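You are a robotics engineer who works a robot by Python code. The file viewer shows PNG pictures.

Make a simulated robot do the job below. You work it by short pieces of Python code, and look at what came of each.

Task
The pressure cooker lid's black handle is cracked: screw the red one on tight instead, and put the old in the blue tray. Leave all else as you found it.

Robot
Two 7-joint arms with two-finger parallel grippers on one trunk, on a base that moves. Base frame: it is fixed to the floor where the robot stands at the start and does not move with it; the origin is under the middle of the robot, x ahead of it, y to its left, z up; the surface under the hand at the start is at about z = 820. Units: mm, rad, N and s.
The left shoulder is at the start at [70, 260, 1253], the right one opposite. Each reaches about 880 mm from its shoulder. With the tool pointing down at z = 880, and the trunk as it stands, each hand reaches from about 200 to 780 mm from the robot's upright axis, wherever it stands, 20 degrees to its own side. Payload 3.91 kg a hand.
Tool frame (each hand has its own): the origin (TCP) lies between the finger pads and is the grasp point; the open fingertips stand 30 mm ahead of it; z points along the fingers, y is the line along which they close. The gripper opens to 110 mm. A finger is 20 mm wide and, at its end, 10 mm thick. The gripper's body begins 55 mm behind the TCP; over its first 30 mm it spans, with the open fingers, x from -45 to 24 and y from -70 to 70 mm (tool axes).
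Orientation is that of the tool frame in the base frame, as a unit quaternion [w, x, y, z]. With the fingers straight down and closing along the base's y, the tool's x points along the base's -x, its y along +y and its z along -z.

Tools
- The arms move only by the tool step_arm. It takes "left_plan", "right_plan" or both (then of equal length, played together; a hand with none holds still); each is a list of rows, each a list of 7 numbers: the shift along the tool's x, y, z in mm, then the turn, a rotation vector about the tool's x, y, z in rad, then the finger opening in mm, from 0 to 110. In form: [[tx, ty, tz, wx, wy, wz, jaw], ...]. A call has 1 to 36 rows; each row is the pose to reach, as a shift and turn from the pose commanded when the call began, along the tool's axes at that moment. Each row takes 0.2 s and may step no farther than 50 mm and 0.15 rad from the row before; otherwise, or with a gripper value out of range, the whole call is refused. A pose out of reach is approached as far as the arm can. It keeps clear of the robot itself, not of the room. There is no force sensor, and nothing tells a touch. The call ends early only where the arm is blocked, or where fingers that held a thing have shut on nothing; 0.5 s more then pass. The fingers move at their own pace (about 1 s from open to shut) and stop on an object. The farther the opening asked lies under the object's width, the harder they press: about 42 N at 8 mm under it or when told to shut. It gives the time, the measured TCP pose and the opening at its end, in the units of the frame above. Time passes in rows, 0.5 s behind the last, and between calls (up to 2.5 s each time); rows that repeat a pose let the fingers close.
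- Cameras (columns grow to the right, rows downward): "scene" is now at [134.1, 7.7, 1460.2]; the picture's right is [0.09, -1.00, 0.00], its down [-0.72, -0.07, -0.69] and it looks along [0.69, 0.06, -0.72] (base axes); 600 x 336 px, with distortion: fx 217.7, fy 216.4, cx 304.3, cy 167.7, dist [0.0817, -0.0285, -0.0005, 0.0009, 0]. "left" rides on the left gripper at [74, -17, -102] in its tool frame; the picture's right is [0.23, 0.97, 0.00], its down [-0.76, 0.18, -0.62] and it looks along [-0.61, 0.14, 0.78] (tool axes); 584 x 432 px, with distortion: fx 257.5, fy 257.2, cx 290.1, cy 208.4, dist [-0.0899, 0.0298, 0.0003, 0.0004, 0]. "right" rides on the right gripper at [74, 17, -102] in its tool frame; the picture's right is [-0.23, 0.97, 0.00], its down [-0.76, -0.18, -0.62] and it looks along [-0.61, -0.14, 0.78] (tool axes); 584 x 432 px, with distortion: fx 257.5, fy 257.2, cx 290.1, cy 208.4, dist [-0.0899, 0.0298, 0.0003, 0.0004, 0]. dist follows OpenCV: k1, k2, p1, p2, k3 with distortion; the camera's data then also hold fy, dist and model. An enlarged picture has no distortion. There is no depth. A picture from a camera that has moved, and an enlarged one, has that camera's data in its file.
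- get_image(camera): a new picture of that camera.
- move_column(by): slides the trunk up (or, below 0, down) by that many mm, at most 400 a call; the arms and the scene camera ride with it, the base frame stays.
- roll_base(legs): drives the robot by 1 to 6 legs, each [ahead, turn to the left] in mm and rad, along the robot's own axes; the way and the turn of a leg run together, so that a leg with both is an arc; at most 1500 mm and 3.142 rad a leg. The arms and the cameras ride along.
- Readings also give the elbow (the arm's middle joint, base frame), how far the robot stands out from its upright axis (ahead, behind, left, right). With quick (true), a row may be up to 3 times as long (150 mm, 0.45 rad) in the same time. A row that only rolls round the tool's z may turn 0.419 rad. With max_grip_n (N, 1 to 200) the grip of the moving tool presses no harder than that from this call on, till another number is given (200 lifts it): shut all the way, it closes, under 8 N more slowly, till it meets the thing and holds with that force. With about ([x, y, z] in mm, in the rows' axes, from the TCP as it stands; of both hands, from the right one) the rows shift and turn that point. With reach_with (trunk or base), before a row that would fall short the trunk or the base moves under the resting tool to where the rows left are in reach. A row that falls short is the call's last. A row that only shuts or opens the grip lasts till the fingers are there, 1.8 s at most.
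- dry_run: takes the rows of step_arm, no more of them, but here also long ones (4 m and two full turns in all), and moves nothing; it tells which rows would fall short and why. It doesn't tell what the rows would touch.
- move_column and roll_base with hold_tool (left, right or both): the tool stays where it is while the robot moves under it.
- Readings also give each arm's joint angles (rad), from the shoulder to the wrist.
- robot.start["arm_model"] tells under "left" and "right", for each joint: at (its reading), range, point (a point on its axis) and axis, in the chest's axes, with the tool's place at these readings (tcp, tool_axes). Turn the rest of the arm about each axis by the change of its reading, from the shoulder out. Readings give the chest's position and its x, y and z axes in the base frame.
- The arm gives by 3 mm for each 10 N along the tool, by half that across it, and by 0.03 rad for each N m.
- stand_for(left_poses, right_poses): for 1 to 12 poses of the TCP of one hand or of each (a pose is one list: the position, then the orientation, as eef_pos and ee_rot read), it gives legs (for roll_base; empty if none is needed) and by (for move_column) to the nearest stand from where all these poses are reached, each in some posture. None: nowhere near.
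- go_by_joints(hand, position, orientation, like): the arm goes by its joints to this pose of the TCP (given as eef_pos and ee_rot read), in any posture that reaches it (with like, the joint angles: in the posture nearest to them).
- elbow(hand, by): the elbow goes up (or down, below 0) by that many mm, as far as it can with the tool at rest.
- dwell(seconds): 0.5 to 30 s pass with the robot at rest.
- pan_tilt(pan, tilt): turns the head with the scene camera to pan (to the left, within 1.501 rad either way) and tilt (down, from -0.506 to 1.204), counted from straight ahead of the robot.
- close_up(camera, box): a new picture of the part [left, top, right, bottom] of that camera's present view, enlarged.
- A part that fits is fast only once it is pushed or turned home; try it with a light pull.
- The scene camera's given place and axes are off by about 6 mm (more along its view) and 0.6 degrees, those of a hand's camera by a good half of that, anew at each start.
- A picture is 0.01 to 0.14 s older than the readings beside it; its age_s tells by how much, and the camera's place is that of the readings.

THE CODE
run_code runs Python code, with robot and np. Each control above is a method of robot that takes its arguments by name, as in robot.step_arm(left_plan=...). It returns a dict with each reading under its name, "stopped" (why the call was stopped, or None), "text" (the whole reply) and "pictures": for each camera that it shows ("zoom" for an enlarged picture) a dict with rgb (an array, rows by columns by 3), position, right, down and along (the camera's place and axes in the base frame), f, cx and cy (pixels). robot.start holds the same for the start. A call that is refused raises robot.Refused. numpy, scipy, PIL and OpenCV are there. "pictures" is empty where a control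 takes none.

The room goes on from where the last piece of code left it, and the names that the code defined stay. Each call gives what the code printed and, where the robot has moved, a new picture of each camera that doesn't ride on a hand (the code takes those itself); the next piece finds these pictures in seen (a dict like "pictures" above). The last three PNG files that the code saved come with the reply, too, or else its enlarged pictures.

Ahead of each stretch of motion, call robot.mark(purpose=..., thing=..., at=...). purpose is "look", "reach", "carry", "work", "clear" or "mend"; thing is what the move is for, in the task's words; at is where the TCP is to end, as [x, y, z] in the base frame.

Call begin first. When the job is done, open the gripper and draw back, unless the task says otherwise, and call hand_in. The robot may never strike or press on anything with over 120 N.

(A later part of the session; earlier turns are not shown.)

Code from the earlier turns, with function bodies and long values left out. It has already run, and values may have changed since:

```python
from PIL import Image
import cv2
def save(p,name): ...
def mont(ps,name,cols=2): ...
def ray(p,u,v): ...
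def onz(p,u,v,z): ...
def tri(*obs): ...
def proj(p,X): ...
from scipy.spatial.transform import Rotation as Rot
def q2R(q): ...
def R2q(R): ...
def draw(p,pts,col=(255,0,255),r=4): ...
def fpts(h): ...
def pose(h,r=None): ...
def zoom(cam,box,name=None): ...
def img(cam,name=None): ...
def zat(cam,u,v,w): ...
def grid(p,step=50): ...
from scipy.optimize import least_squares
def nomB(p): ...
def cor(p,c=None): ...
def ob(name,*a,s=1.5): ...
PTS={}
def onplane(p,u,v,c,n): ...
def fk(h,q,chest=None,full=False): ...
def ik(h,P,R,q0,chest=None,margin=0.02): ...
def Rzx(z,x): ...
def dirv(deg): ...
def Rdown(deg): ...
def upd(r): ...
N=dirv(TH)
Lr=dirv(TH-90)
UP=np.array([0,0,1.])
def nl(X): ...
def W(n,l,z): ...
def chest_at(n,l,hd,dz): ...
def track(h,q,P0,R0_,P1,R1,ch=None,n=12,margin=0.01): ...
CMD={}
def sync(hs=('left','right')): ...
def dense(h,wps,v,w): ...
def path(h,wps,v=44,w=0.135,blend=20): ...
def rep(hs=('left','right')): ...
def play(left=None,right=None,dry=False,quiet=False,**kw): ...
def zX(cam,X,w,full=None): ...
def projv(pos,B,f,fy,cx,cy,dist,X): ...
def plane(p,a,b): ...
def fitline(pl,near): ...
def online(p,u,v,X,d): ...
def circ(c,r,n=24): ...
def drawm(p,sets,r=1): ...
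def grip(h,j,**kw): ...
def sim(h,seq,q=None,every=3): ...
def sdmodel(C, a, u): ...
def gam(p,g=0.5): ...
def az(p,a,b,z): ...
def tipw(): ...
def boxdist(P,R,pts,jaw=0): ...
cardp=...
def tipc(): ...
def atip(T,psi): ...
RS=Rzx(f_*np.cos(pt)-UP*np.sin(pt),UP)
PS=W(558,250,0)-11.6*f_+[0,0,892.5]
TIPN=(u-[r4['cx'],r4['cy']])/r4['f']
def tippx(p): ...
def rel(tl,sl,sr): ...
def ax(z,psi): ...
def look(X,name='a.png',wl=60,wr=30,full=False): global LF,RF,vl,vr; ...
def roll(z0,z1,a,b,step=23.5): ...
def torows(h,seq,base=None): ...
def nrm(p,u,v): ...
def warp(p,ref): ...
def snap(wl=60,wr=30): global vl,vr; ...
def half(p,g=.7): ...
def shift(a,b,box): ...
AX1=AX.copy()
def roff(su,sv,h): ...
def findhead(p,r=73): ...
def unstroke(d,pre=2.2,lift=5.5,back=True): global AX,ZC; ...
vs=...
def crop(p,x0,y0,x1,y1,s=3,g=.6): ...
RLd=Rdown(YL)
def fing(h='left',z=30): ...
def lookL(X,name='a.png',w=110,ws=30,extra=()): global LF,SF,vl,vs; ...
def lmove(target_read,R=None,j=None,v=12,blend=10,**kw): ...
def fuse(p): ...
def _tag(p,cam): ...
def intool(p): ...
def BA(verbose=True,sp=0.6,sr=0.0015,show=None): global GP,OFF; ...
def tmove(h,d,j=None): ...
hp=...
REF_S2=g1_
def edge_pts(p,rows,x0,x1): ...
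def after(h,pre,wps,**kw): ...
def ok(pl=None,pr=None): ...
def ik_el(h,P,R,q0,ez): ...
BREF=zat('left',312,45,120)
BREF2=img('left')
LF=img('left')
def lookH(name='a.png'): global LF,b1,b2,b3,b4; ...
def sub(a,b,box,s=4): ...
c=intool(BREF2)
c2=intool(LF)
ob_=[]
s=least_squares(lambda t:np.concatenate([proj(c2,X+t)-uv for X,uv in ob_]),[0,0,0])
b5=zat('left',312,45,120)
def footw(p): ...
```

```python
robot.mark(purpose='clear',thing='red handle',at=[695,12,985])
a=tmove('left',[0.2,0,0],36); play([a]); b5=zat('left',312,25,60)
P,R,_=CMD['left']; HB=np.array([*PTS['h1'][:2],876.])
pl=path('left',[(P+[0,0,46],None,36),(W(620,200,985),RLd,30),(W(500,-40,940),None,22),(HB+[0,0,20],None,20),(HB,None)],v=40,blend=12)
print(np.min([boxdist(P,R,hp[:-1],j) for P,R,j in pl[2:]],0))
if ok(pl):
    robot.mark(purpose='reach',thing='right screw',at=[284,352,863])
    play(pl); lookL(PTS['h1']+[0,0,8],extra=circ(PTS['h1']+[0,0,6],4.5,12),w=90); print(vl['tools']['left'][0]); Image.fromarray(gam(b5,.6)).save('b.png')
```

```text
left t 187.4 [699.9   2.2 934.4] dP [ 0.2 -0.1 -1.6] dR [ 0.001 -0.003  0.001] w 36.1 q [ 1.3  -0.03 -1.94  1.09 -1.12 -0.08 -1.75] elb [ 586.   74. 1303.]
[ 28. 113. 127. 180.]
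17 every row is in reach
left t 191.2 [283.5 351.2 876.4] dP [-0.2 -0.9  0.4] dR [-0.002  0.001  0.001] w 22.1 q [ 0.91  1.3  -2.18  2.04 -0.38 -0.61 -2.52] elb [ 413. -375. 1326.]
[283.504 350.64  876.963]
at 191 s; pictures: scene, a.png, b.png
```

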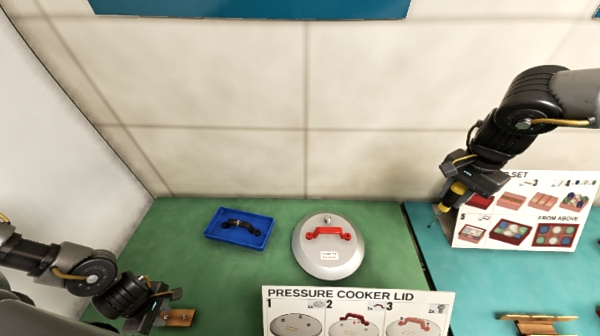

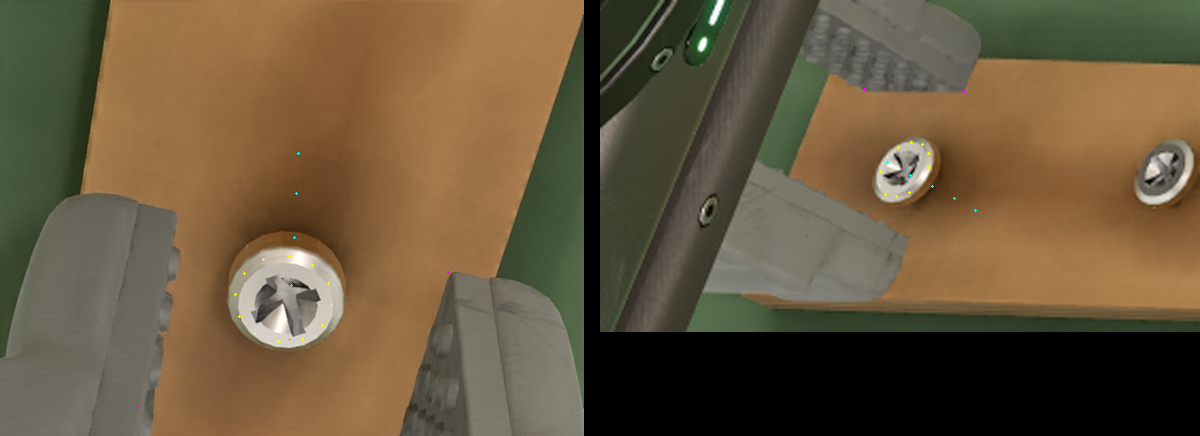

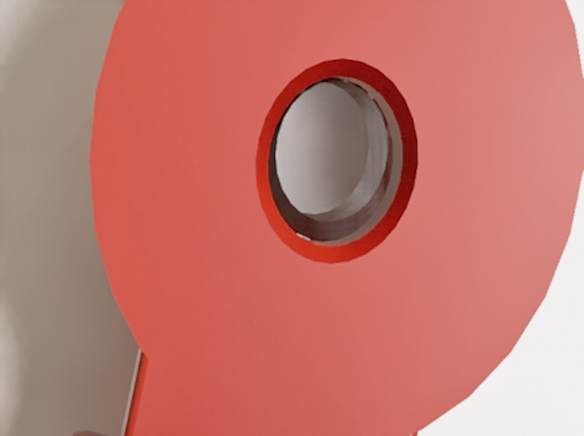

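```python
c=intool(vl); Pf=vl['tools']['left'][0]; hd=onz(c,286,303,Pf[2]-838.2); print(hd)
play([tmove('left',[hd[0]*min(1,2*k),hd[1]*min(1,2*k),12.7*k],20) for k in(0.25,0.6,0.9,1)])
lookL(PTS['h1']+[0,0,5],extra=circ(PTS['h1']+[0,0,6],4.5,12),w=90); print(vl['tools']['left'][0])
```

```text
[-1.521 -0.49  38.763]
left t 192.3 [283.9 353.3 862. ] dP [ 0.4 -0.3 -1.3] dR [-0.002  0.001  0.001] w 22.1 q [ 0.88  1.27 -2.18  1.99 -0.35 -0.59 -2.53] elb [ 416. -372. 1317.]
[283.737 353.678 862.213]
at 192 s; pictures: scene, a.png
```

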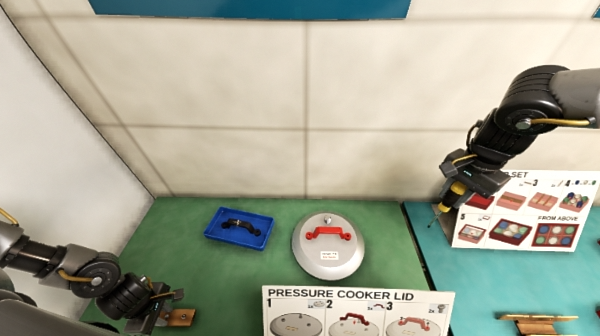

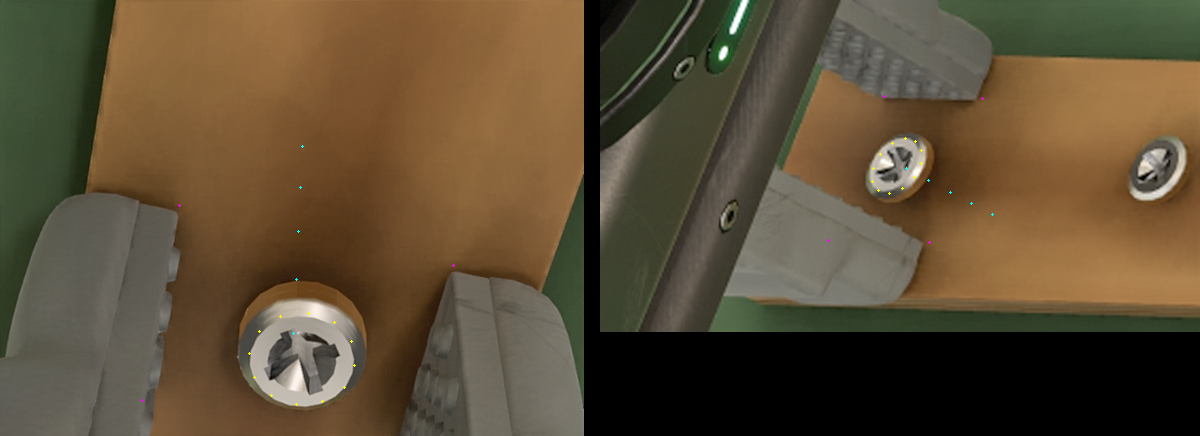

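```python
a=tmove('left',[0.2,0.7,0]); play([a,(a[0],a[1],0)],max_grip_n=14)
robot.mark(purpose='carry',thing='right screw',at=[729,-64,915])
play([tmove('left',[0,0,-z]) for z in(2,7,15,22)])
lookL(PTS['h1']+[0,0,15],w=90)
```

```text
left t 193.8 [283.9 352.9 862.2] dP [ 1.  -0.3 -1.1] dR [0.    0.    0.001] w 10.1 q [ 0.88  1.26 -2.18  1.99 -0.34 -0.59 -2.53] elb [ 415. -368. 1312.]
left t 195.0 [284.6 352.9 884.9] dP [ 1.7 -0.3 -0.4] dR [-0.001 -0.002  0.001] w 10.1 q [ 0.92  1.32 -2.17  2.06 -0.41 -0.61 -2.51] elb [ 405. -379. 1327.]
at 195 s; pictures: scene, a.png
```

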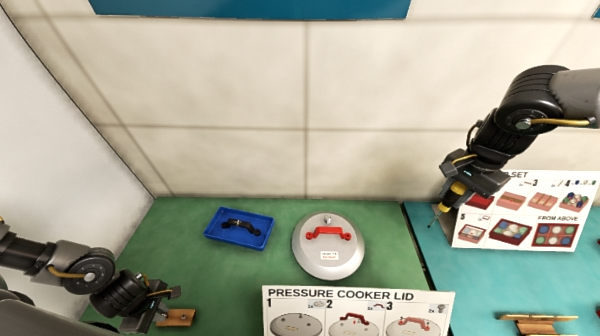

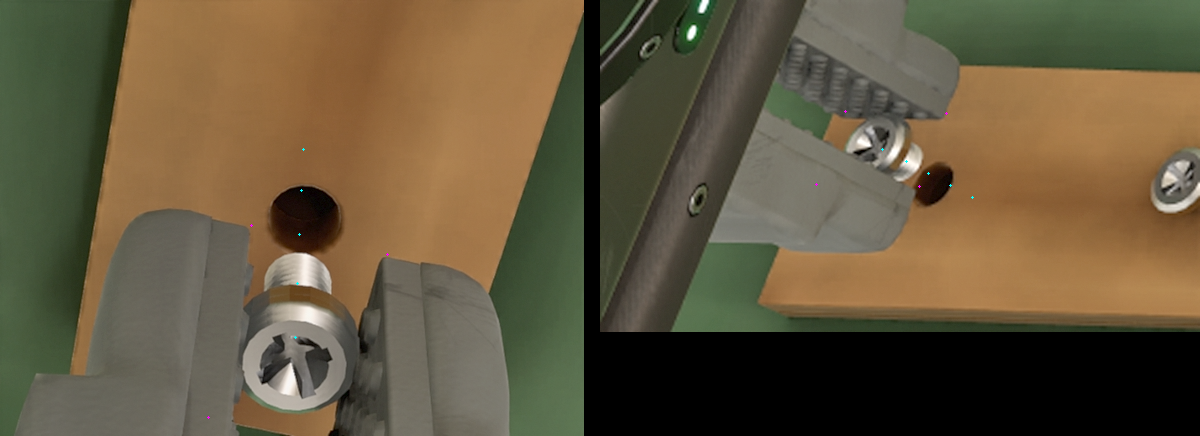

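```python
P,R,_=CMD['left']; HV=np.array([*PTS['s2'][:2],931.])+[-0.8,0.6,0]
pl=path('left',[(P+[0,0,12]+30*Lr,None),(W(520,-10,960),None),(W(635,225,992),None),(HV+[0,0,61]+6*Lr,None),(HV,None)],v=40,blend=14)
print(np.min([boxdist(P-[0,0,12],R,hp[:-1],j) for P,R,j in pl],0))
if ok(pl):
    play(pl); lookL(PTS['s2']+[0,0,10],extra=circ(PTS['s2']-[0,0,4.5],13),w=90); print(vl['tools']['left'][0])
```

```text
[  8.  48. 106. 118.]
20 every row is in reach
left t 199.7 [727.9 -63.4 928.6] dP [-0.1 -0.1 -2.4] dR [0.    0.    0.001] w 10.1 q [ 1.26 -0.31 -2.05  0.65 -1.1   0.11 -1.85] elb [ 536.  165. 1297.]
[728.882 -63.113 928.022]
at 200 s; pictures: scene, a.png
```

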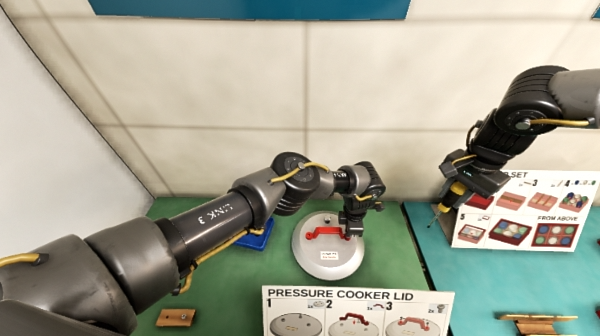

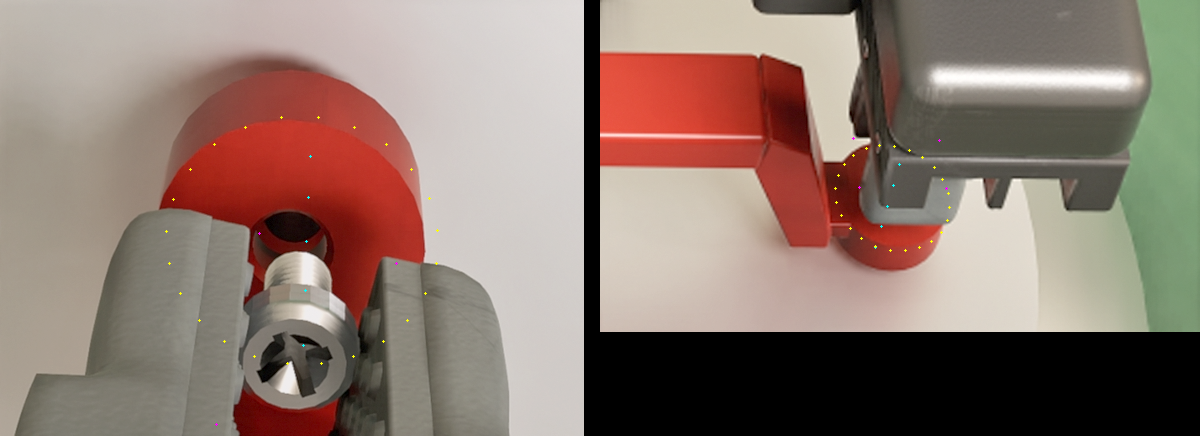

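```python
c=intool(vl); Pf=vl['tools']['left'][0]; hd=onz(c,293,247,Pf[2]-881.5)-onz(c,298,279,40.3); print(hd)
dz=13.8
play([tmove('left',[hd[0]*min(1,5*k),hd[1]*min(1,5*k),dz*k]) for k in(0.12,0.3,0.52,0.75,0.92,1)])
lookL(PTS['s2']+[0,0,5],w=90); print(vl['tools']['left'][0]); mont([grid(gam(vl,.6)),grid(gam(REF_S2,.6))],'a.png')
```

```text
[-0.019 -0.623  6.222]
left t 201.1 [730.6 -63.2 916.1] dP [ 2.1 -0.2 -1.1] dR [0.    0.    0.001] w 10.1 q [ 1.23 -0.35 -2.1   0.55 -1.08  0.15 -1.88] elb [ 523.  175. 1284.]
[730.539 -63.548 915.442]
at 201 s; pictures: scene, a.png
```

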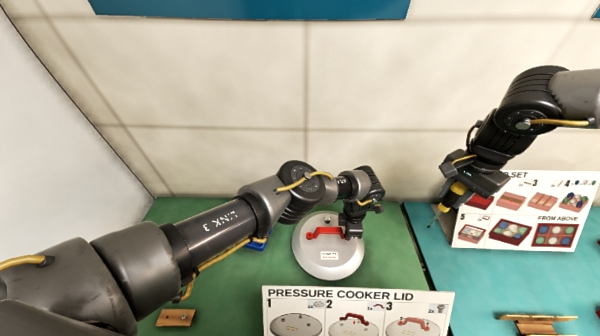

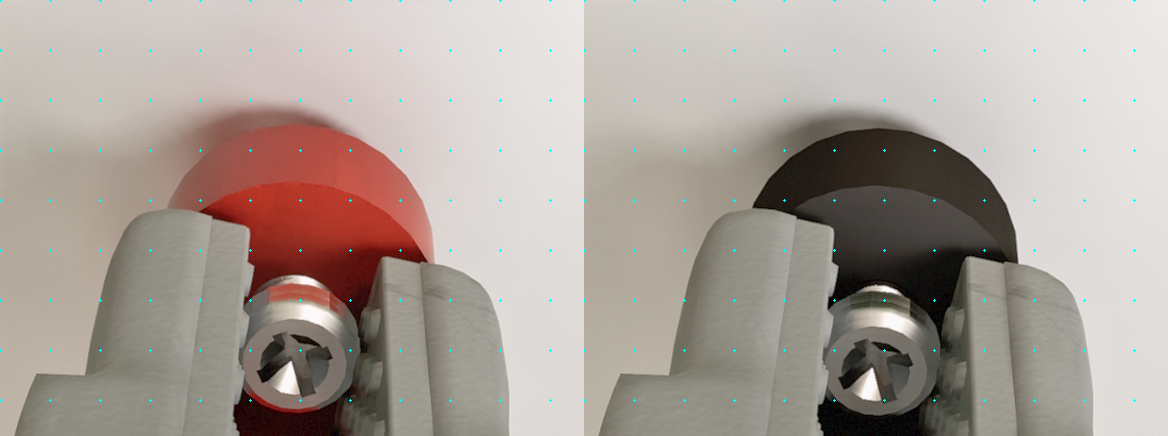

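```python
robot.mark(purpose='clear',thing='right screw',at=[729,-64,980])
grip('left',19); g2_=zat('left',283,150,90)
P,R,_=CMD['left']; HB=np.array([*PTS['h2'][:2],876.])
pl=after('left',[(P+[0,0,8],R,19)],[(P+[0,0,66]+4*Lr,None,19),(W(625,215,985),None),(W(500,-40,940),None),(HB+[0,0,20],None),(HB,None)],v=40,blend=12)
print(np.min([boxdist(P,R,hp[:-1],j) for P,R,j in pl[1:]],0))
if ok(pl):
    robot.mark(purpose='reach',thing='left screw',at=[304,306,863])
    play(pl); lookL(PTS['h2']+[0,0,8],extra=circ(PTS['h2']+[0,0,6],4.5,12),w=90); print(vl['tools']['left'][0]); mont([gam(g2_,.6),zX('scene',PTS['s2'],20)],'b.png')
```

```text
left t 201.7 [729.9 -64.6 916.2] dP [ 1.4 -1.6 -1. ] dR [0.    0.    0.001] w 18.9 q [ 1.23 -0.35 -2.1   0.55 -1.08  0.16 -1.88] elb [ 523.  175. 1284.]
[ 15.  71. 123. 141.]
19 every row is in reach
left t 206.2 [305.6 309.5 875.2] dP [ 1.9  3.2 -0.8] dR [0.    0.    0.001] w 18.9 q [ 0.9   1.18 -2.13  2.09 -0.48 -0.71 -2.36] elb [ 437. -351. 1300.]
[305.479 309.12  875.33 ]
at 206 s; pictures: scene, a.png, b.png
```

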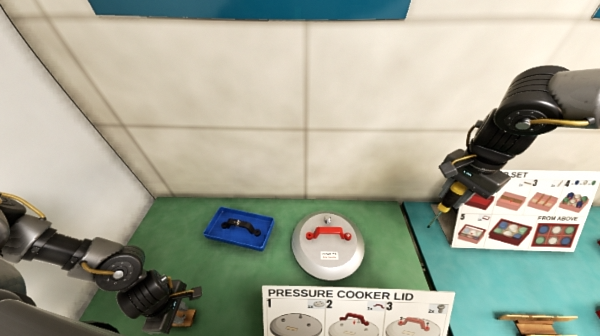

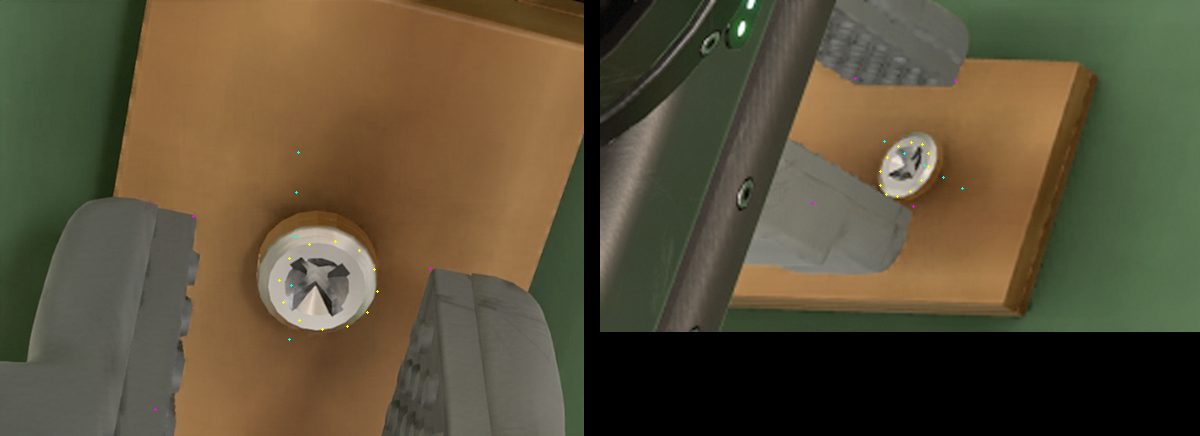

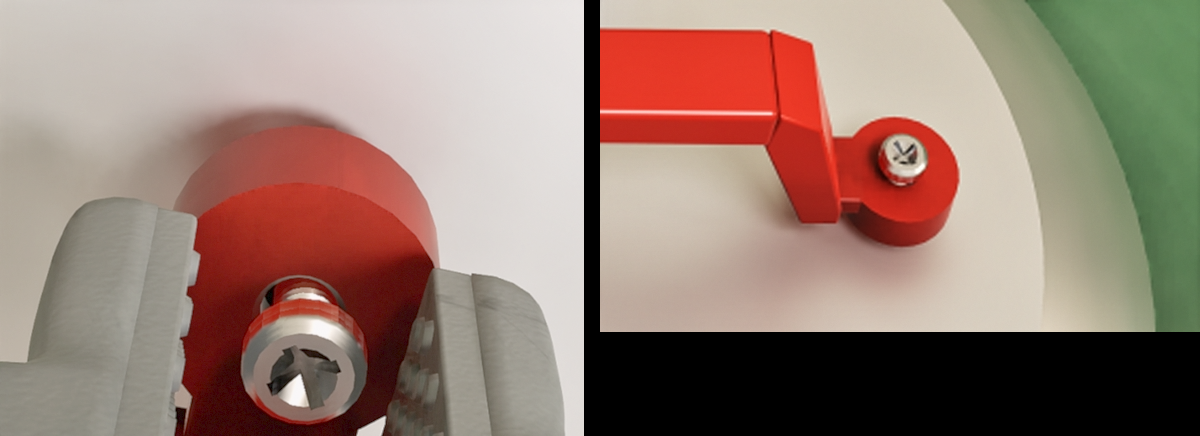

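```python
S2REL=g2_
c=intool(vl); Pf=vl['tools']['left'][0]; hd=onz(c,317,286,Pf[2]-838.2); print(hd)
play([tmove('left',[hd[0]*min(1,3*k),hd[1]*min(1,3*k),12.4*k],19) for k in(0.22,0.55,0.88,1)])
lookL(PTS['h2']+[0,0,5],extra=circ(PTS['h2']+[0,0,6],4.5,12),w=90); print(vl['tools']['left'][0])
```

```text
[ 1.716  1.752 37.13 ]
left t 207.2 [303.8 304.  863.3] dP [ 1.   0.  -0.3] dR [0.    0.    0.001] w 18.9 q [ 0.87  1.15 -2.13  2.05 -0.45 -0.71 -2.37] elb [ 437. -347. 1291.]
[303.74  304.507 862.317]
at 207 s; pictures: scene, a.png
```

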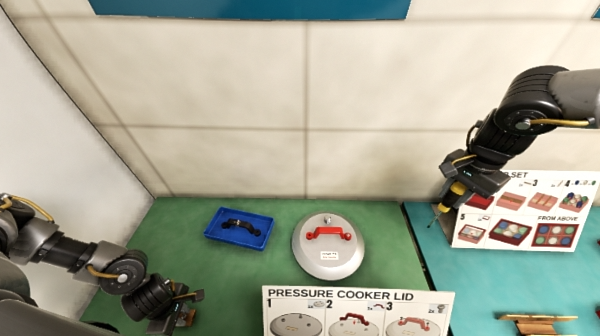

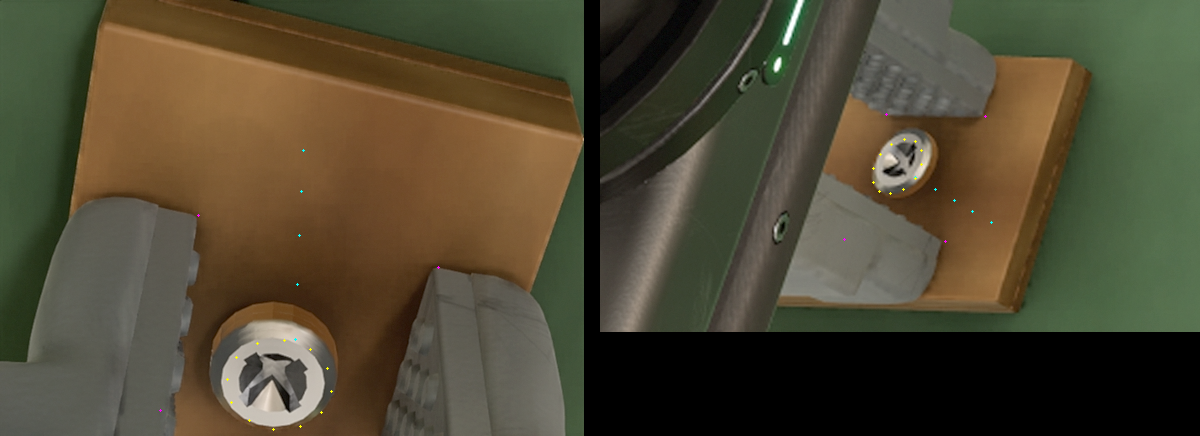

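```python
a=tmove('left',[-0.6,-1.5,0]); play([a,(a[0],a[1],0)])
robot.mark(purpose='carry',thing='left screw',at=[672,64,915])
play([tmove('left',[0,0,-z]) for z in(2,7,15,22)])
lookL(PTS['h2']+[0,0,15],w=90)
```

```text
left t 208.6 [303.9 305.4 862.5] dP [-0.   0.3 -1.1] dR [-0.002  0.001  0.001] w 9.9 q [ 0.87  1.15 -2.13  2.05 -0.45 -0.71 -2.37] elb [ 439. -347. 1292.]
left t 209.8 [302.7 306.5 885.5] dP [-1.2  1.4 -0.1] dR [0.    0.    0.001] w 9.9 q [ 0.9   1.2  -2.12  2.12 -0.51 -0.72 -2.34] elb [ 435. -352. 1305.]
at 210 s; pictures: scene, a.png
```

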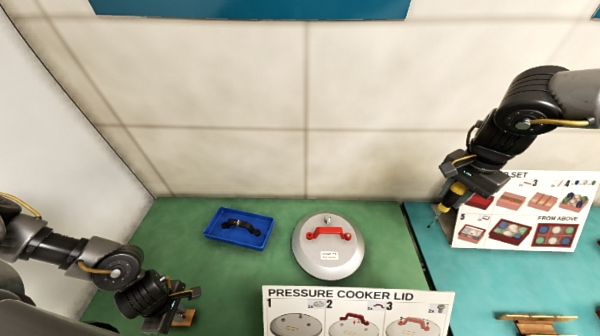

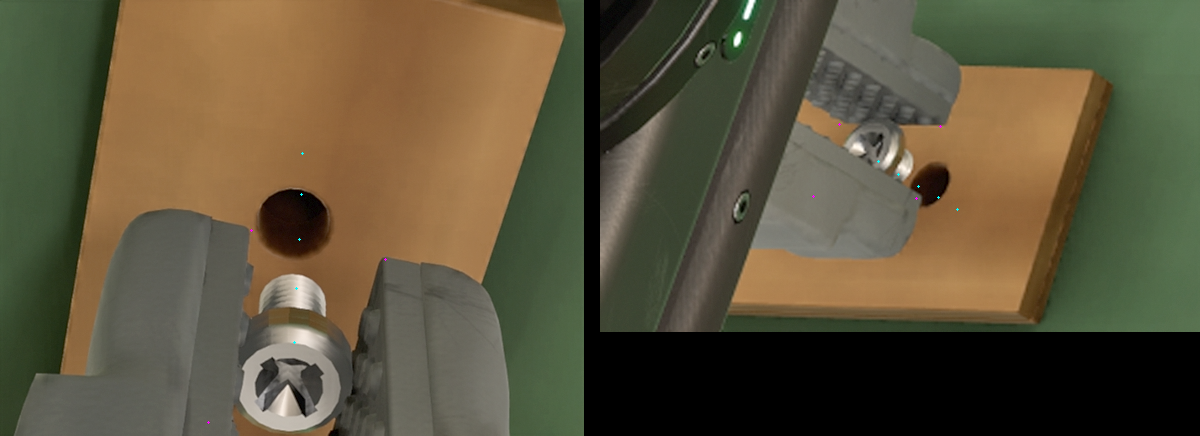

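```python
tipl=onz(intool(vl),293,301,40.3); print(tipl)
P,R,_=CMD['left']; HV=np.array([*PTS['s1'][:2],931.])-R@(tipl*[1,1,0])+[-0.5,0,0]
pl=path('left',[(P+[0,0,12]+15*Lr+10*N,None),(W(520,-10,945),None),(HV+[0,0,22]-12*Lr,None),(HV,None)],v=40,blend=14)
print(np.min([boxdist(P,R,hp[:-1],j) for P,R,j in pl],0))
if ok(pl):
    play(pl); lookL(PTS['s1']+[0,0,10],extra=circ(PTS['s1']-[0,0,4.5],13),w=90); print(vl['tools']['left'][0])
```

```text
[-1.993  0.242 40.3  ]
[  9.  60.  85. 130.]
14 every row is in reach
left t 213.0 [672.1  59.  927.8] dP [-0.2 -3.2 -3.2] dR [-0.002  0.001  0.001] w 9.9 q [ 1.29  0.14 -1.93  1.28 -1.12 -0.16 -1.75] elb [ 599.    9. 1302.]
[672.596  59.056 928.245]
at 213 s; pictures: scene, a.png
```

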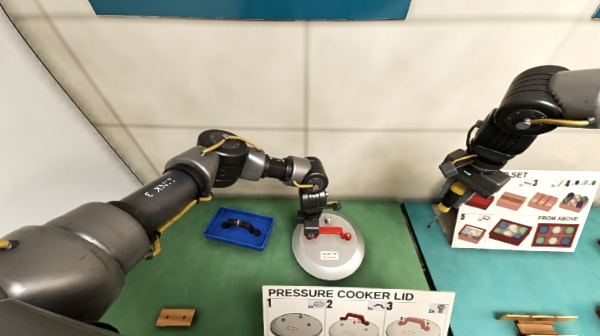

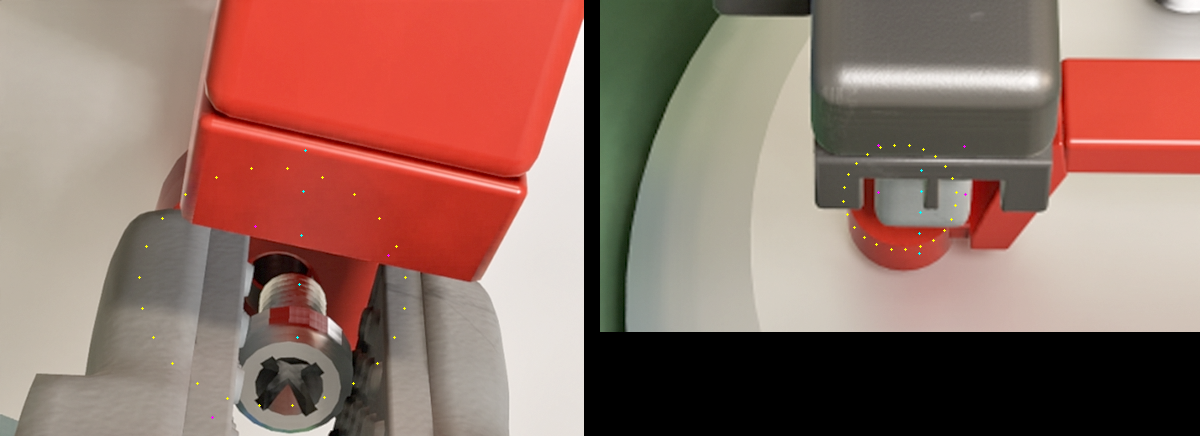

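```python
c=intool(vl); Pf=vl['tools']['left'][0]; hd=onz(c,279,290,Pf[2]-881.5)-tipl; print(hd)
play([tmove('left',[hd[0]*.5,hd[1]*.5,1]),tmove('left',[hd[0]*.7,hd[1]*.7,3])])
lookL(PTS['s1']+[0,0,10],extra=circ(PTS['s1']-[0,0,4.5],13),w=90); print(vl['tools']['left'][0]); mont([grid(gam(vl,.6)),vs],'a.png')
```

```text
[-2.603 -0.992  6.445]
left t 213.9 [672.3  62.4 925.4] dP [ 0.1 -1.8 -2.6] dR [-0.002  0.001  0.001] w 9.9 q [ 1.28  0.15 -1.93  1.29 -1.11 -0.16 -1.75] elb [ 602.    7. 1298.]
[671.876  63.223 925.152]
at 214 s; pictures: scene, a.png
```

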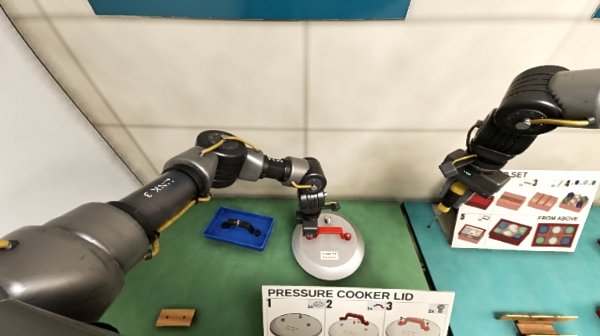

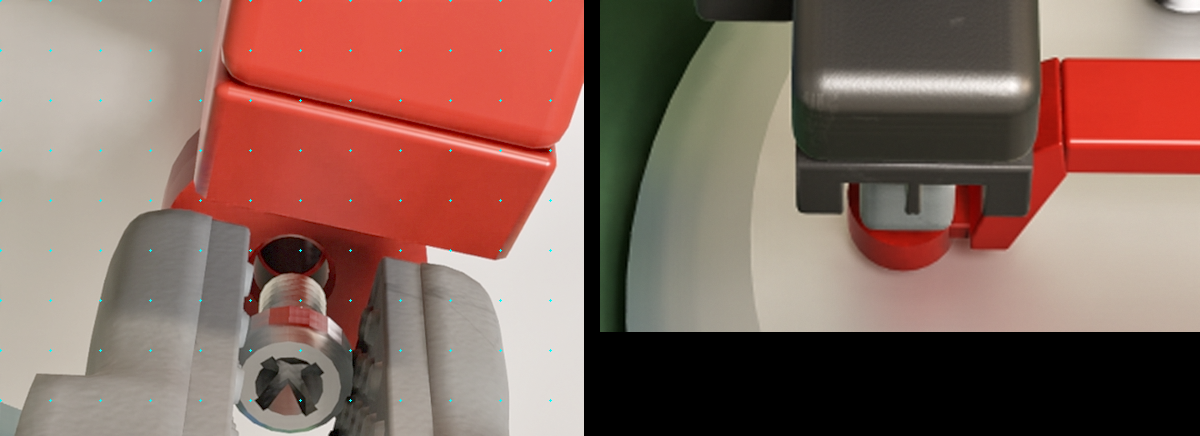

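```python
c=intool(vl); Pf=vl['tools']['left'][0]; hd=onz(c,293,270,Pf[2]-881.2)-tipl; print(hd)
dz=11.8
play([tmove('left',[.85*hd[0]*min(1,12*k),hd[1]*min(1,12*k),dz*k]) for k in(0.08,0.25,0.48,0.72,0.91,1)])
lookL(PTS['s1']+[0,0,5],w=90); print(vl['tools']['left'][0]); mont([grid(gam(vl,.6)),vs],'a.png')
```

```text
[ 1.269 -0.365  3.652]
left t 215.3 [673.4  63.8 915.4] dP [ 0.5  0.5 -0.8] dR [-0.002  0.001  0.001] w 9.8 q [ 1.26  0.14 -1.94  1.25 -1.09 -0.16 -1.78] elb [ 599.    9. 1294.]
[673.488  64.074 915.469]
at 215 s; pictures: scene, a.png
```

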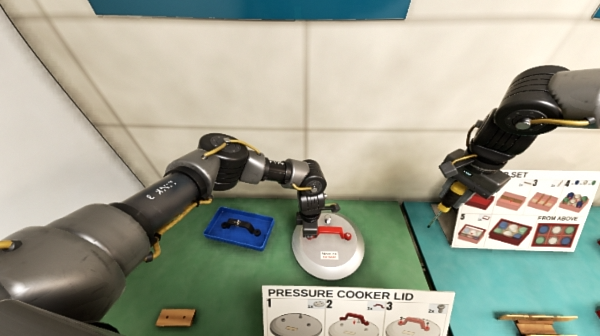

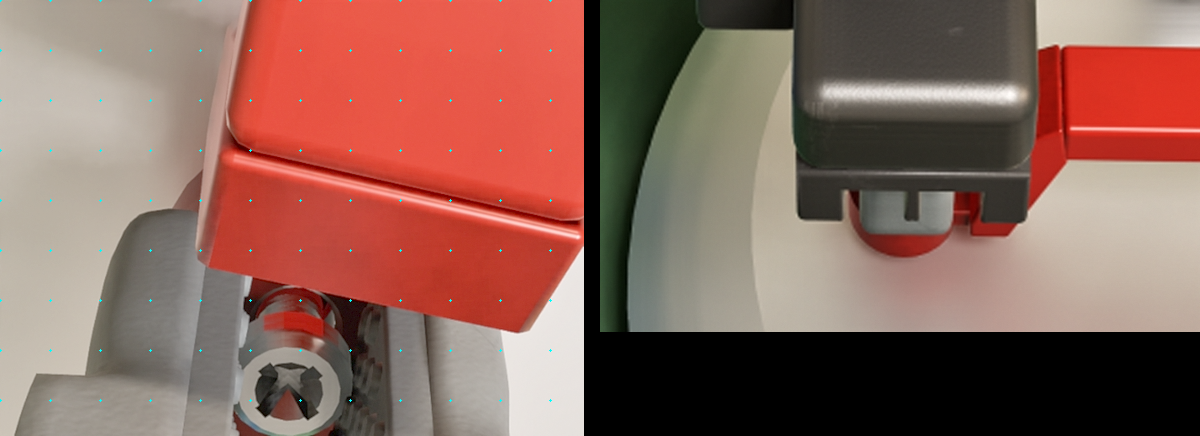

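```python
robot.mark(purpose='clear',thing='left screw',at=[665,62,950])
grip('left',19); g2_=zat('left',283,150,90); Image.fromarray(grid(gam(g2_,.6))).save('a.png'); S1REL=g2_
ct=intool(LF); sh1=[PTS['s1']+[0,0,z] for z in range(0,220,5)]; sh2=[PTS['s2']+[0,0,z] for z in range(0,220,5)]
def steady(n,l,azd,pd):
    f=dirv(azd); p=np.radians(pd); R=Rzx(f*np.cos(p)-UP*np.sin(p),UP); return W(n,l,863.1)-R@[-10,0,30],R
for cand in((558,250,-52,50),(556,270,-52,50),(556,280,-52,48),(554,275,-50,45),(554,285,-52,42),(552,270,-54,42)):
    P,R=steady(*cand); cam=P+R@ct['position']; d=nl(cam)-nl(PTS['s2']); k=-10.5/d[0]
    print(cand,[proj(ct,R.T@(PTS[s]+[0,0,3]-P)).round().tolist() for s in('s1','s2')],'ray at handle face: dl,dz',(k*d[1:]).round(),boxdist(P,R,sh1),boxdist(P,R,sh2),boxdist(P,R,cardp))
```

```text
left t 216.0 [672.9  62.3 914.6] dP [-0.  -1.  -1.6] dR [-0.002  0.001  0.001] w 18.6 q [ 1.26  0.14 -1.94  1.25 -1.09 -0.16 -1.78] elb [ 595.   11. 1294.]
(558, 250, -52, 50) [[84.0, 179.0], [216.0, -69.0]] ray at handle face: dl,dz [-16.  17.] [76. 20. 49. 54.] [111. 141. 105. 171.] [118.  51. 131.  56.]
(556, 270, -52, 50) [[61.0, 216.0], [195.0, -39.0]] ray at handle face: dl,dz [-13.  17.] [83. 26. 56. 51.] [ 97. 122.  88. 153.] [123.  54. 129.  53.]
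(556, 280, -52, 48) [[48.0, 235.0], [188.0, -19.0]] ray at handle face: dl,dz [-12.  17.] [86. 29. 59. 52.] [ 91. 116.  84. 149.] [126.  53. 128.  53.]
(554, 275, -50, 45) [[45.0, 211.0], [199.0, -23.0]] ray at handle face: dl,dz [-13.  15.] [88. 31. 61. 60.] [ 96. 128.  99. 164.] [118.  44. 123.  45.]
(554, 285, -52, 42) [[30.0, 237.0], [185.0, -2.0]] ray at handle face: dl,dz [-13.  15.] [89. 32. 62. 59.] [ 90. 121.  97. 161.] [120.  44. 123.  50.]
(552, 270, -54, 42) [[46.0, 212.0], [188.0, -21.0]] ray at handle face: dl,dz [-15.  15.] [86. 29. 59. 62.] [101. 133. 109. 173.] [113.  43. 122.  54.]
at 216 s; pictures: scene, a.png
```

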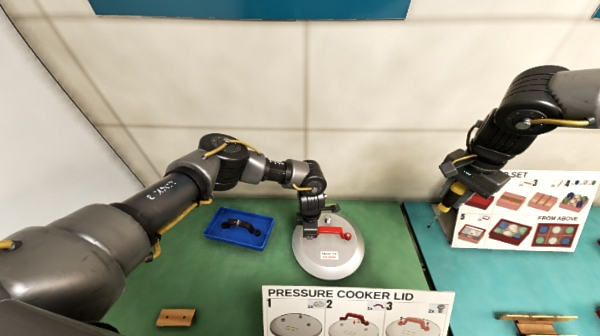

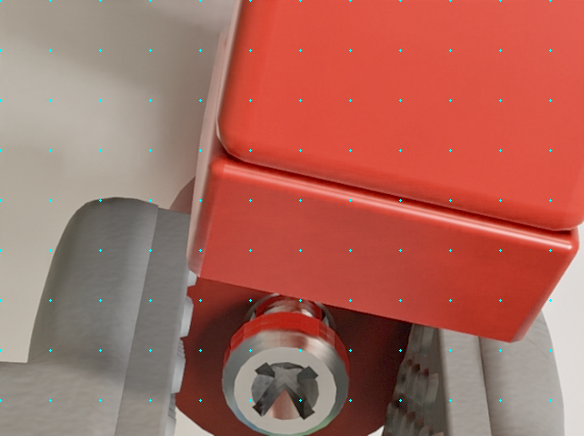

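```python
import itertools
def steady(n,l,azd,pd,rd=0):
    f=dirv(azd); p=np.radians(pd); R=Rzx(f*np.cos(p)-UP*np.sin(p),UP)@Rot.from_euler('z',rd,degrees=True).as_matrix()
    cs=[R@[x,y,30] for x in(-10,10) for y in(-9,9)]; c=min(cs,key=lambda v:v[2]); return W(n,l,863.1)-c,R
res=[]
for cand in itertools.product((552,562,572),(250,265,280,295),(-58,-52,-46,-40),(40,50,60,70),(-40,-25,-12,0,12,25)):
    P,R=steady(*cand); u1,u2=[proj(ct,R.T@(PTS[s]+[0,0,3]-P)) for s in('s1','s2')]
    m=min(u2[1],u1[0],215+0.1*(u1[0]-70)-u1[1])
    if m<8: continue
    cl=min(boxdist(P,R,sh1).min(),boxdist(P,R,sh2).min(),boxdist(P,R,hp).min()); cc=boxdist(P,R,cardp).min()
    rb=[PTS[s]+[r*np.cos(a),r*np.sin(a),z] for s in('s1','s2') for a in np.arange(0,6.28,.4) for r,z in((35,138),(40,200),(85,222),(105,245),(105,295))]
    cr=boxdist(P,R,rb).min()
    if cl>=20 and cc>=40 and cr>=15: res.append((round(m),cand,u1.round().tolist(),u2.round().tolist(),cl,cc,cr))
for r_ in sorted(res,reverse=True)[:12]: print(r_)
```

```text
at 216 s; pictures: none, as the robot has not moved
```

```python
a1=az(S1REL,(259,368),(309,417),891);a2=az(S1REL,(313,372),(261,413),891); print(a1,a2)
def mean90(*a): return float(np.degrees(np.angle(np.mean(np.exp(4j*np.radians(a)))))/4)
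def psi_for(phi,hi=165): return hi-((hi-(phi-11.5))%90)
PHI1=mean90(a1[0],a2[0]); PSI=psi_for(PHI1); print(PHI1,PSI)
P,R,_=CMD['left']
pl=after('left',[(P+[0,0,8],R,19)],[(P+[0,0,40]-10*Lr,None,19),(PS-25*Lr+[0,0,55]+10*N,RS,0),(PS+[0,0,6],RS,0)],v=28,blend=12)+[(PS+[0,0,2],RS,0),(PS,RS,0)]
AX=AX1.copy()
pr=[tuple(CMD['right'])]*5+path('right',[(ax(965,PSI)[0]+110*Lr,Rdown(PSI)),ax(955,PSI),ax(908,PSI)],v=36,blend=12)+[ax(901,PSI),ax(898.5,PSI)]
mn=[]
for (a,Ra,j),(b,_,_) in zip(pl+[pl[-1]]*20,pr):
    mn.append([boxdist(a,Ra,[b+[0,0,z] for z in range(-170,50,10)]+circ(b+[0,0,55],85)+circ(b+[0,0,80],105),j).min(),boxdist(a,Ra,hp,j).min(),boxdist(a,Ra,cardp,j).min()])
print(np.min(mn,0),len(pl),len(pr),[nl(P)[1:].round().tolist() for P,_,_ in pr[-8:]])
if ok(pl,pr) and np.min(mn)>=5:
    robot.mark(purpose='reach',thing='left screw',at=ax(888,PSI)[0].round().tolist())
    play(pl,pr); snap(); mont([grid(gam(vl,.7)),grid(gam(vr,.7))],'a.png'); print(vr['tools']['right'][0],tippx(vr))
```

```text
(167.9, 6.5) (79.5, 6.1)
-11.299999999999995 157.2
[19.  8. 51.] 13 20 [[313.0, 1135.0], [278.0, 1132.0], [246.0, 1129.0], [216.0, 1121.0], [210.0, 1093.0], [210.0, 1079.0], [210.0, 1072.0], [210.0, 1069.0]]
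20 every row is in reach
left t 220.3 [603.3   3.3 894.7] dP [-1.   0.9  2.2] dR [-0.002 -0.002  0.002] w 0.1 q [ 0.89  0.52 -1.81  1.72 -0.22 -0.48 -2.04] elb [ 534. -150. 1196.]
right t 220.3 [ 669.5   62.5 1071.4] dP [-2.1 -0.   2.1] dR [-0.    -0.002 -0.001] w 28.3 q [ 1.67 -0.37 -2.16  1.11 -1.03  0.35 -2.58] elb [ 498.  378. 1436.]
[ 670.534   63.209 1071.452] [264.571 219.479]
at 220 s; pictures: scene, a.png
```

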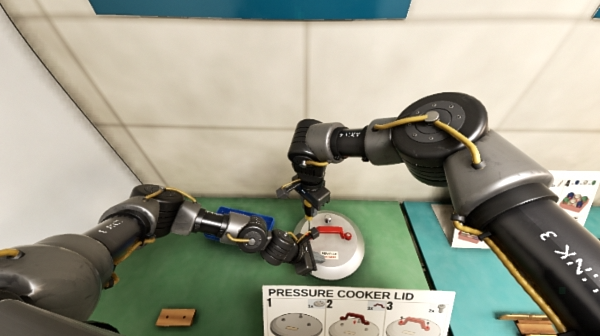

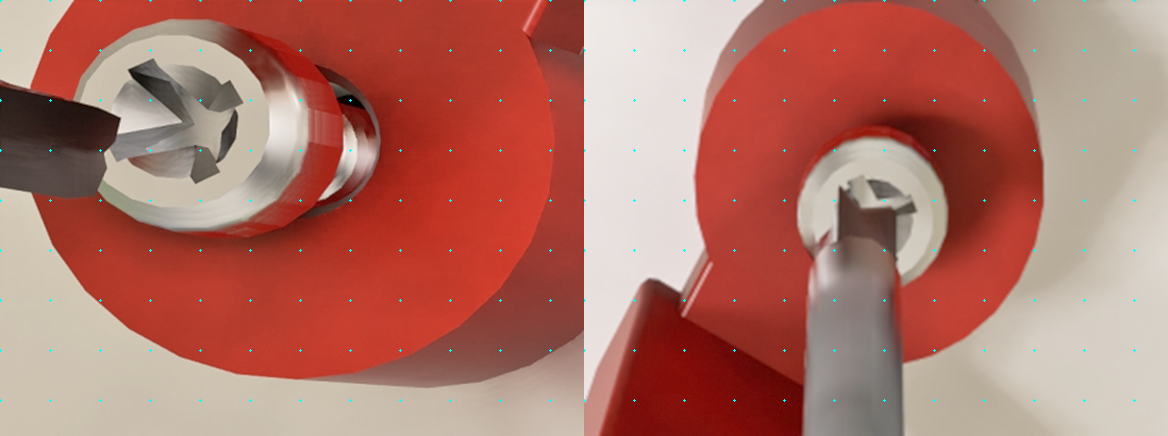

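```python
TIPN0=TIPN.copy(); TIPN=TIPN0+np.array([8,-6.5])/vr['f']
D=rel((104,153),(179,123),(288,217))
print(az(vl,(141,65),(207,177),891),az(vl,(110,150),(236,92),891))
print('head vs foot',onz(cor(vl),179,123,891.3)-onz(cor(vl),292,143,881.5), onz(cor(vr),288,217,891.3)-onz(cor(vr),286,183,881.5))
AX=AX+D*[0.7,0.7,0]
play(right=[ax(897.5,PSI),ax(895,PSI)]); snap(); mont([grid(gam(vl,.7)),grid(gam(vr,.7))],'a.png'); print(vr['tools']['right'][0],tippx(vr))
```

```text
tip [670.193  63.486 899.828] [0.26, 0.26] screw [672.863  62.916 892.578] [0.13, 0.13] screw-tip [ 2.669 -0.57  -7.25 ]
(167.1, 6.4) (-103.1, 6.5)
head vs foot [-0.679 -0.145  9.8  ] [-0.22   0.345  9.8  ]
right t 221.0 [ 671.2   63.8 1067.6] dP [-2.3  1.7  1.8] dR [0.    0.    0.001] w 28.3 q [ 1.66 -0.37 -2.17  1.1  -1.03  0.35 -2.58] elb [ 497.  376. 1432.]
[ 671.879   64.044 1066.954] [272.571 212.979]
at 221 s; pictures: scene, a.png
```

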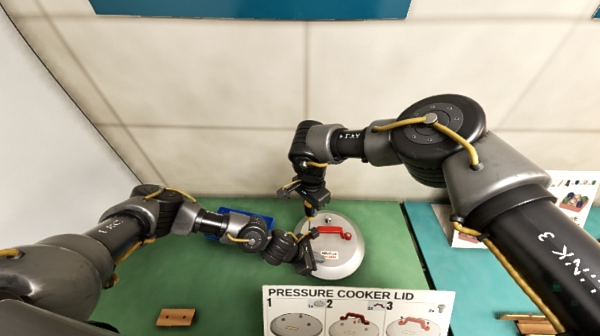

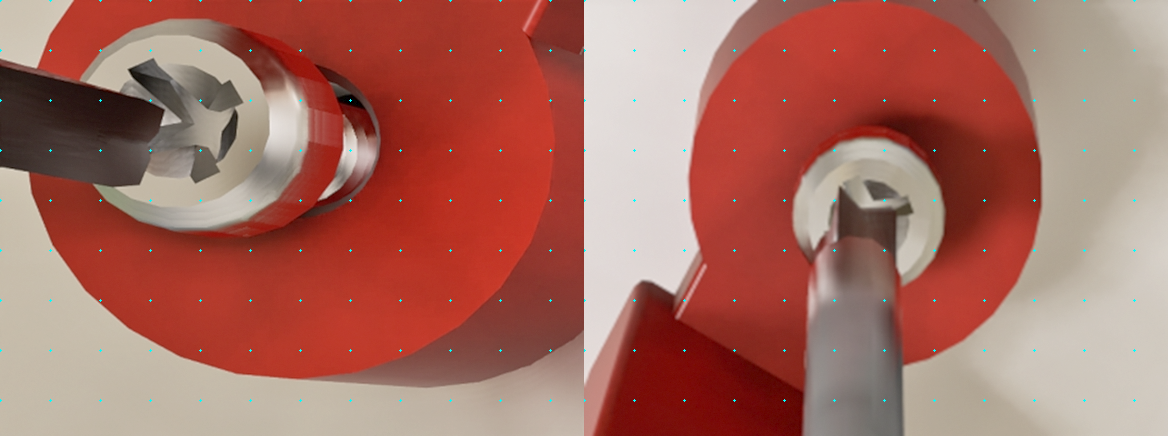

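```python
D=rel((148,144),(179,123),(284,218))
AX=AX+D*[0.9,0.9,0]; PSI=156
robot.mark(purpose='work',thing='left screw',at=ax(882,PSI)[0].round().tolist())
play(right=[ax(894,PSI),ax(892,PSI),ax(889.5,PSI),ax(887,PSI)]); snap(); mont([grid(gam(vl,.7)),grid(gam(vr,.7))],'a.png'); print(vr['tools']['right'][0],tippx(vr))
```

```text
tip [671.77   64.013 894.431] [0.11, 0.11] screw [673.514  63.76  890.637] [0.24, 0.24] screw-tip [ 1.744 -0.253 -3.794]
right t 222.2 [ 673.7   61.1 1059.7] dP [-1.3 -0.8  1.9] dR [ 0.005 -0.003  0.002] w 28.3 q [ 1.65 -0.37 -2.17  1.09 -1.02  0.34 -2.57] elb [ 502.  380. 1428.]
[ 674.105   62.03  1060.238] [272.571 212.979]
at 222 s; pictures: scene, a.png
```

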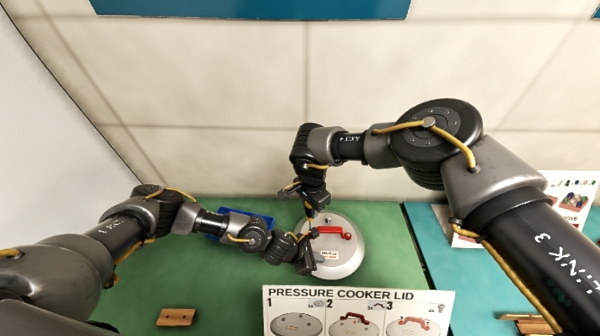

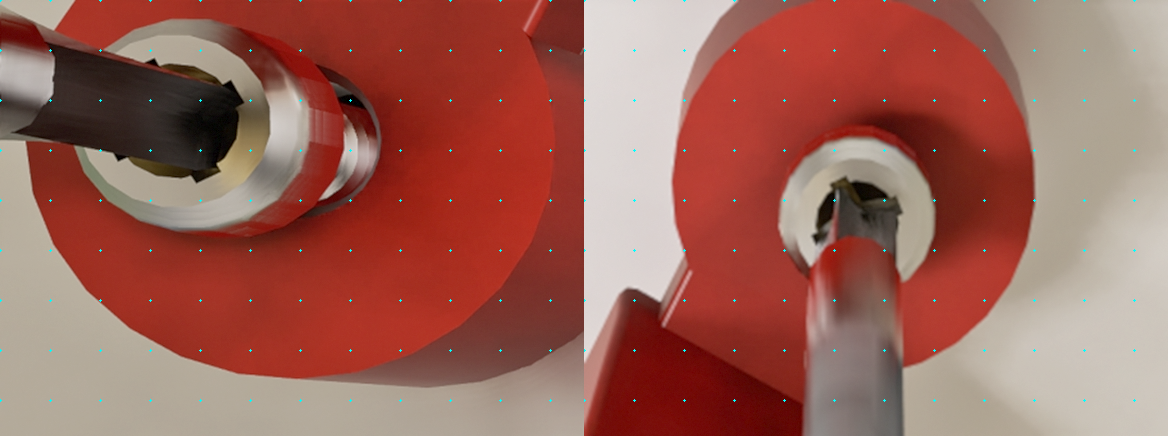

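```python
v0=vl; AX=AX+[-0.5,0.3,0]
play(right=[ax(884.7,PSI),ax(884.7,PSI-5)]+roll(884.7,884,PSI-5,-128,step=20)); PSI=-128
snap(); mont([grid(gam(vl,.7)),grid(gam(vr,.7))],'a.png'); print(vr['tools']['right'][0],tippx(vr))
```

```text
right t 225.9 [ 673.3   63.8 1059.5] dP [-1.2  1.6  4.7] dR [ 0.002 -0.004  0.006] w 28.3 q [ 1.52 -0.34 -1.92  0.98 -1.26  0.14  2.19] elb [ 501.  387. 1390.]
[ 673.469   64.077 1059.68 ] [272.571 212.979]
at 226 s; pictures: scene, a.png
```

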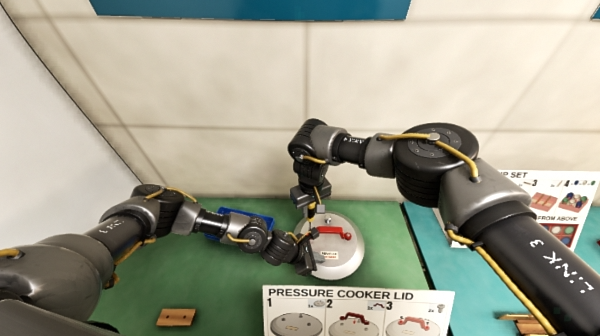

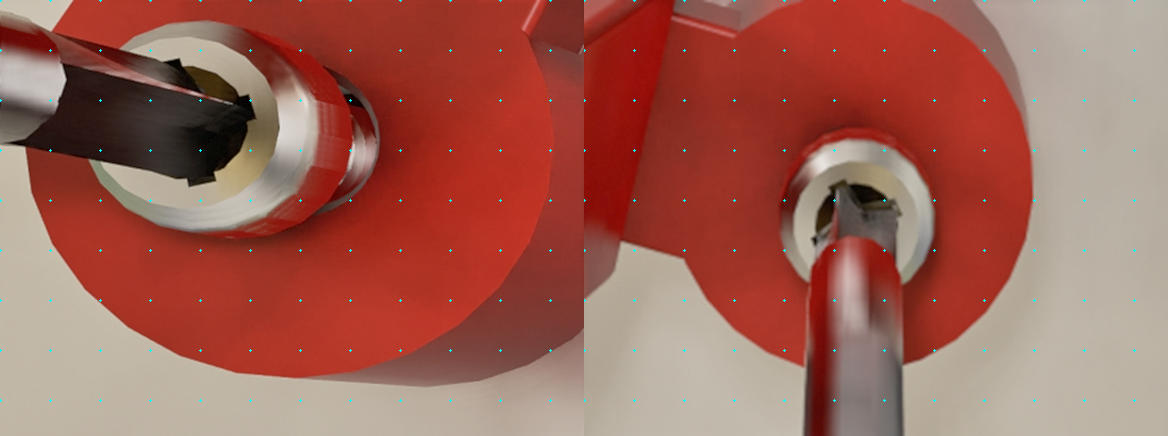

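```python
print(az(vl,(172,62),(202,182),890.5))
def findhead(p,r=76):
    a=gam(p,.7).astype(np.float32); g=np.clip((a[...,1]/(a[...,0]+1)-0.55)/0.25,0,1)*2-1
    tx,ty=tippx(p); m=np.ones_like(g); m[int(ty-35):,int(tx-55):int(tx+55)]=0
    yy,xx=np.mgrid[-125:126,-125:126]; rr=np.hypot(xx,yy/1.05)
    k=((rr<r)&(rr>r-20)).astype(np.float32)-((rr>r)&(rr<r+20)).astype(np.float32)
    s=cv2.filter2D(g*m,-1,k,borderType=cv2.BORDER_CONSTANT)/np.maximum(cv2.filter2D(m,-1,np.abs(k),borderType=cv2.BORDER_CONSTANT),0.6*np.abs(k).sum())
    _,v,_,l=cv2.minMaxLoc(s); return l[0],l[1],round(v,2)
SEAT=np.array(findhead(vr)[:2],float); print('seated',findhead(vr))
def aim(zseat):
    h=findhead(vr); c=cor(vr); zt=vr['tools']['right'][0][2]-167.8; up=vr['tools']['right'][0][2]-zseat
    return (onz(c,h[0],h[1],zt-up)-onz(c,*SEAT,zt))*[1,1,0],h,round(up,1)
ZC=886.7; ZS=1059.6; HI=147; LO=-128
def back(lift=6): return [ax(ZC+2,LO+1),ax(ZC+lift,LO+4)]+roll(ZC+lift,ZC+lift,LO+4,HI)
play(right=back()); snap(); print(aim(ZS)); mont([grid(gam(vl,.7)),grid(gam(vr,.7))],'a.png')
```

```text
(151.8, 6.2)
seated (274, 220, 0.88)
right t 229.3 [ 671.4   63.4 1063.4] dP [-3.1  1.2 -0.1] dR [-0.004 -0.001 -0.002] w 28.3 q [ 1.65 -0.37 -2.15  1.08 -1.05  0.34 -2.42] elb [ 499.  381. 1428.]
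(array([ 1.869,  1.563, -0.   ]), (309, 206, 0.97), np.float64(3.8))
at 229 s; pictures: scene, a.png
```

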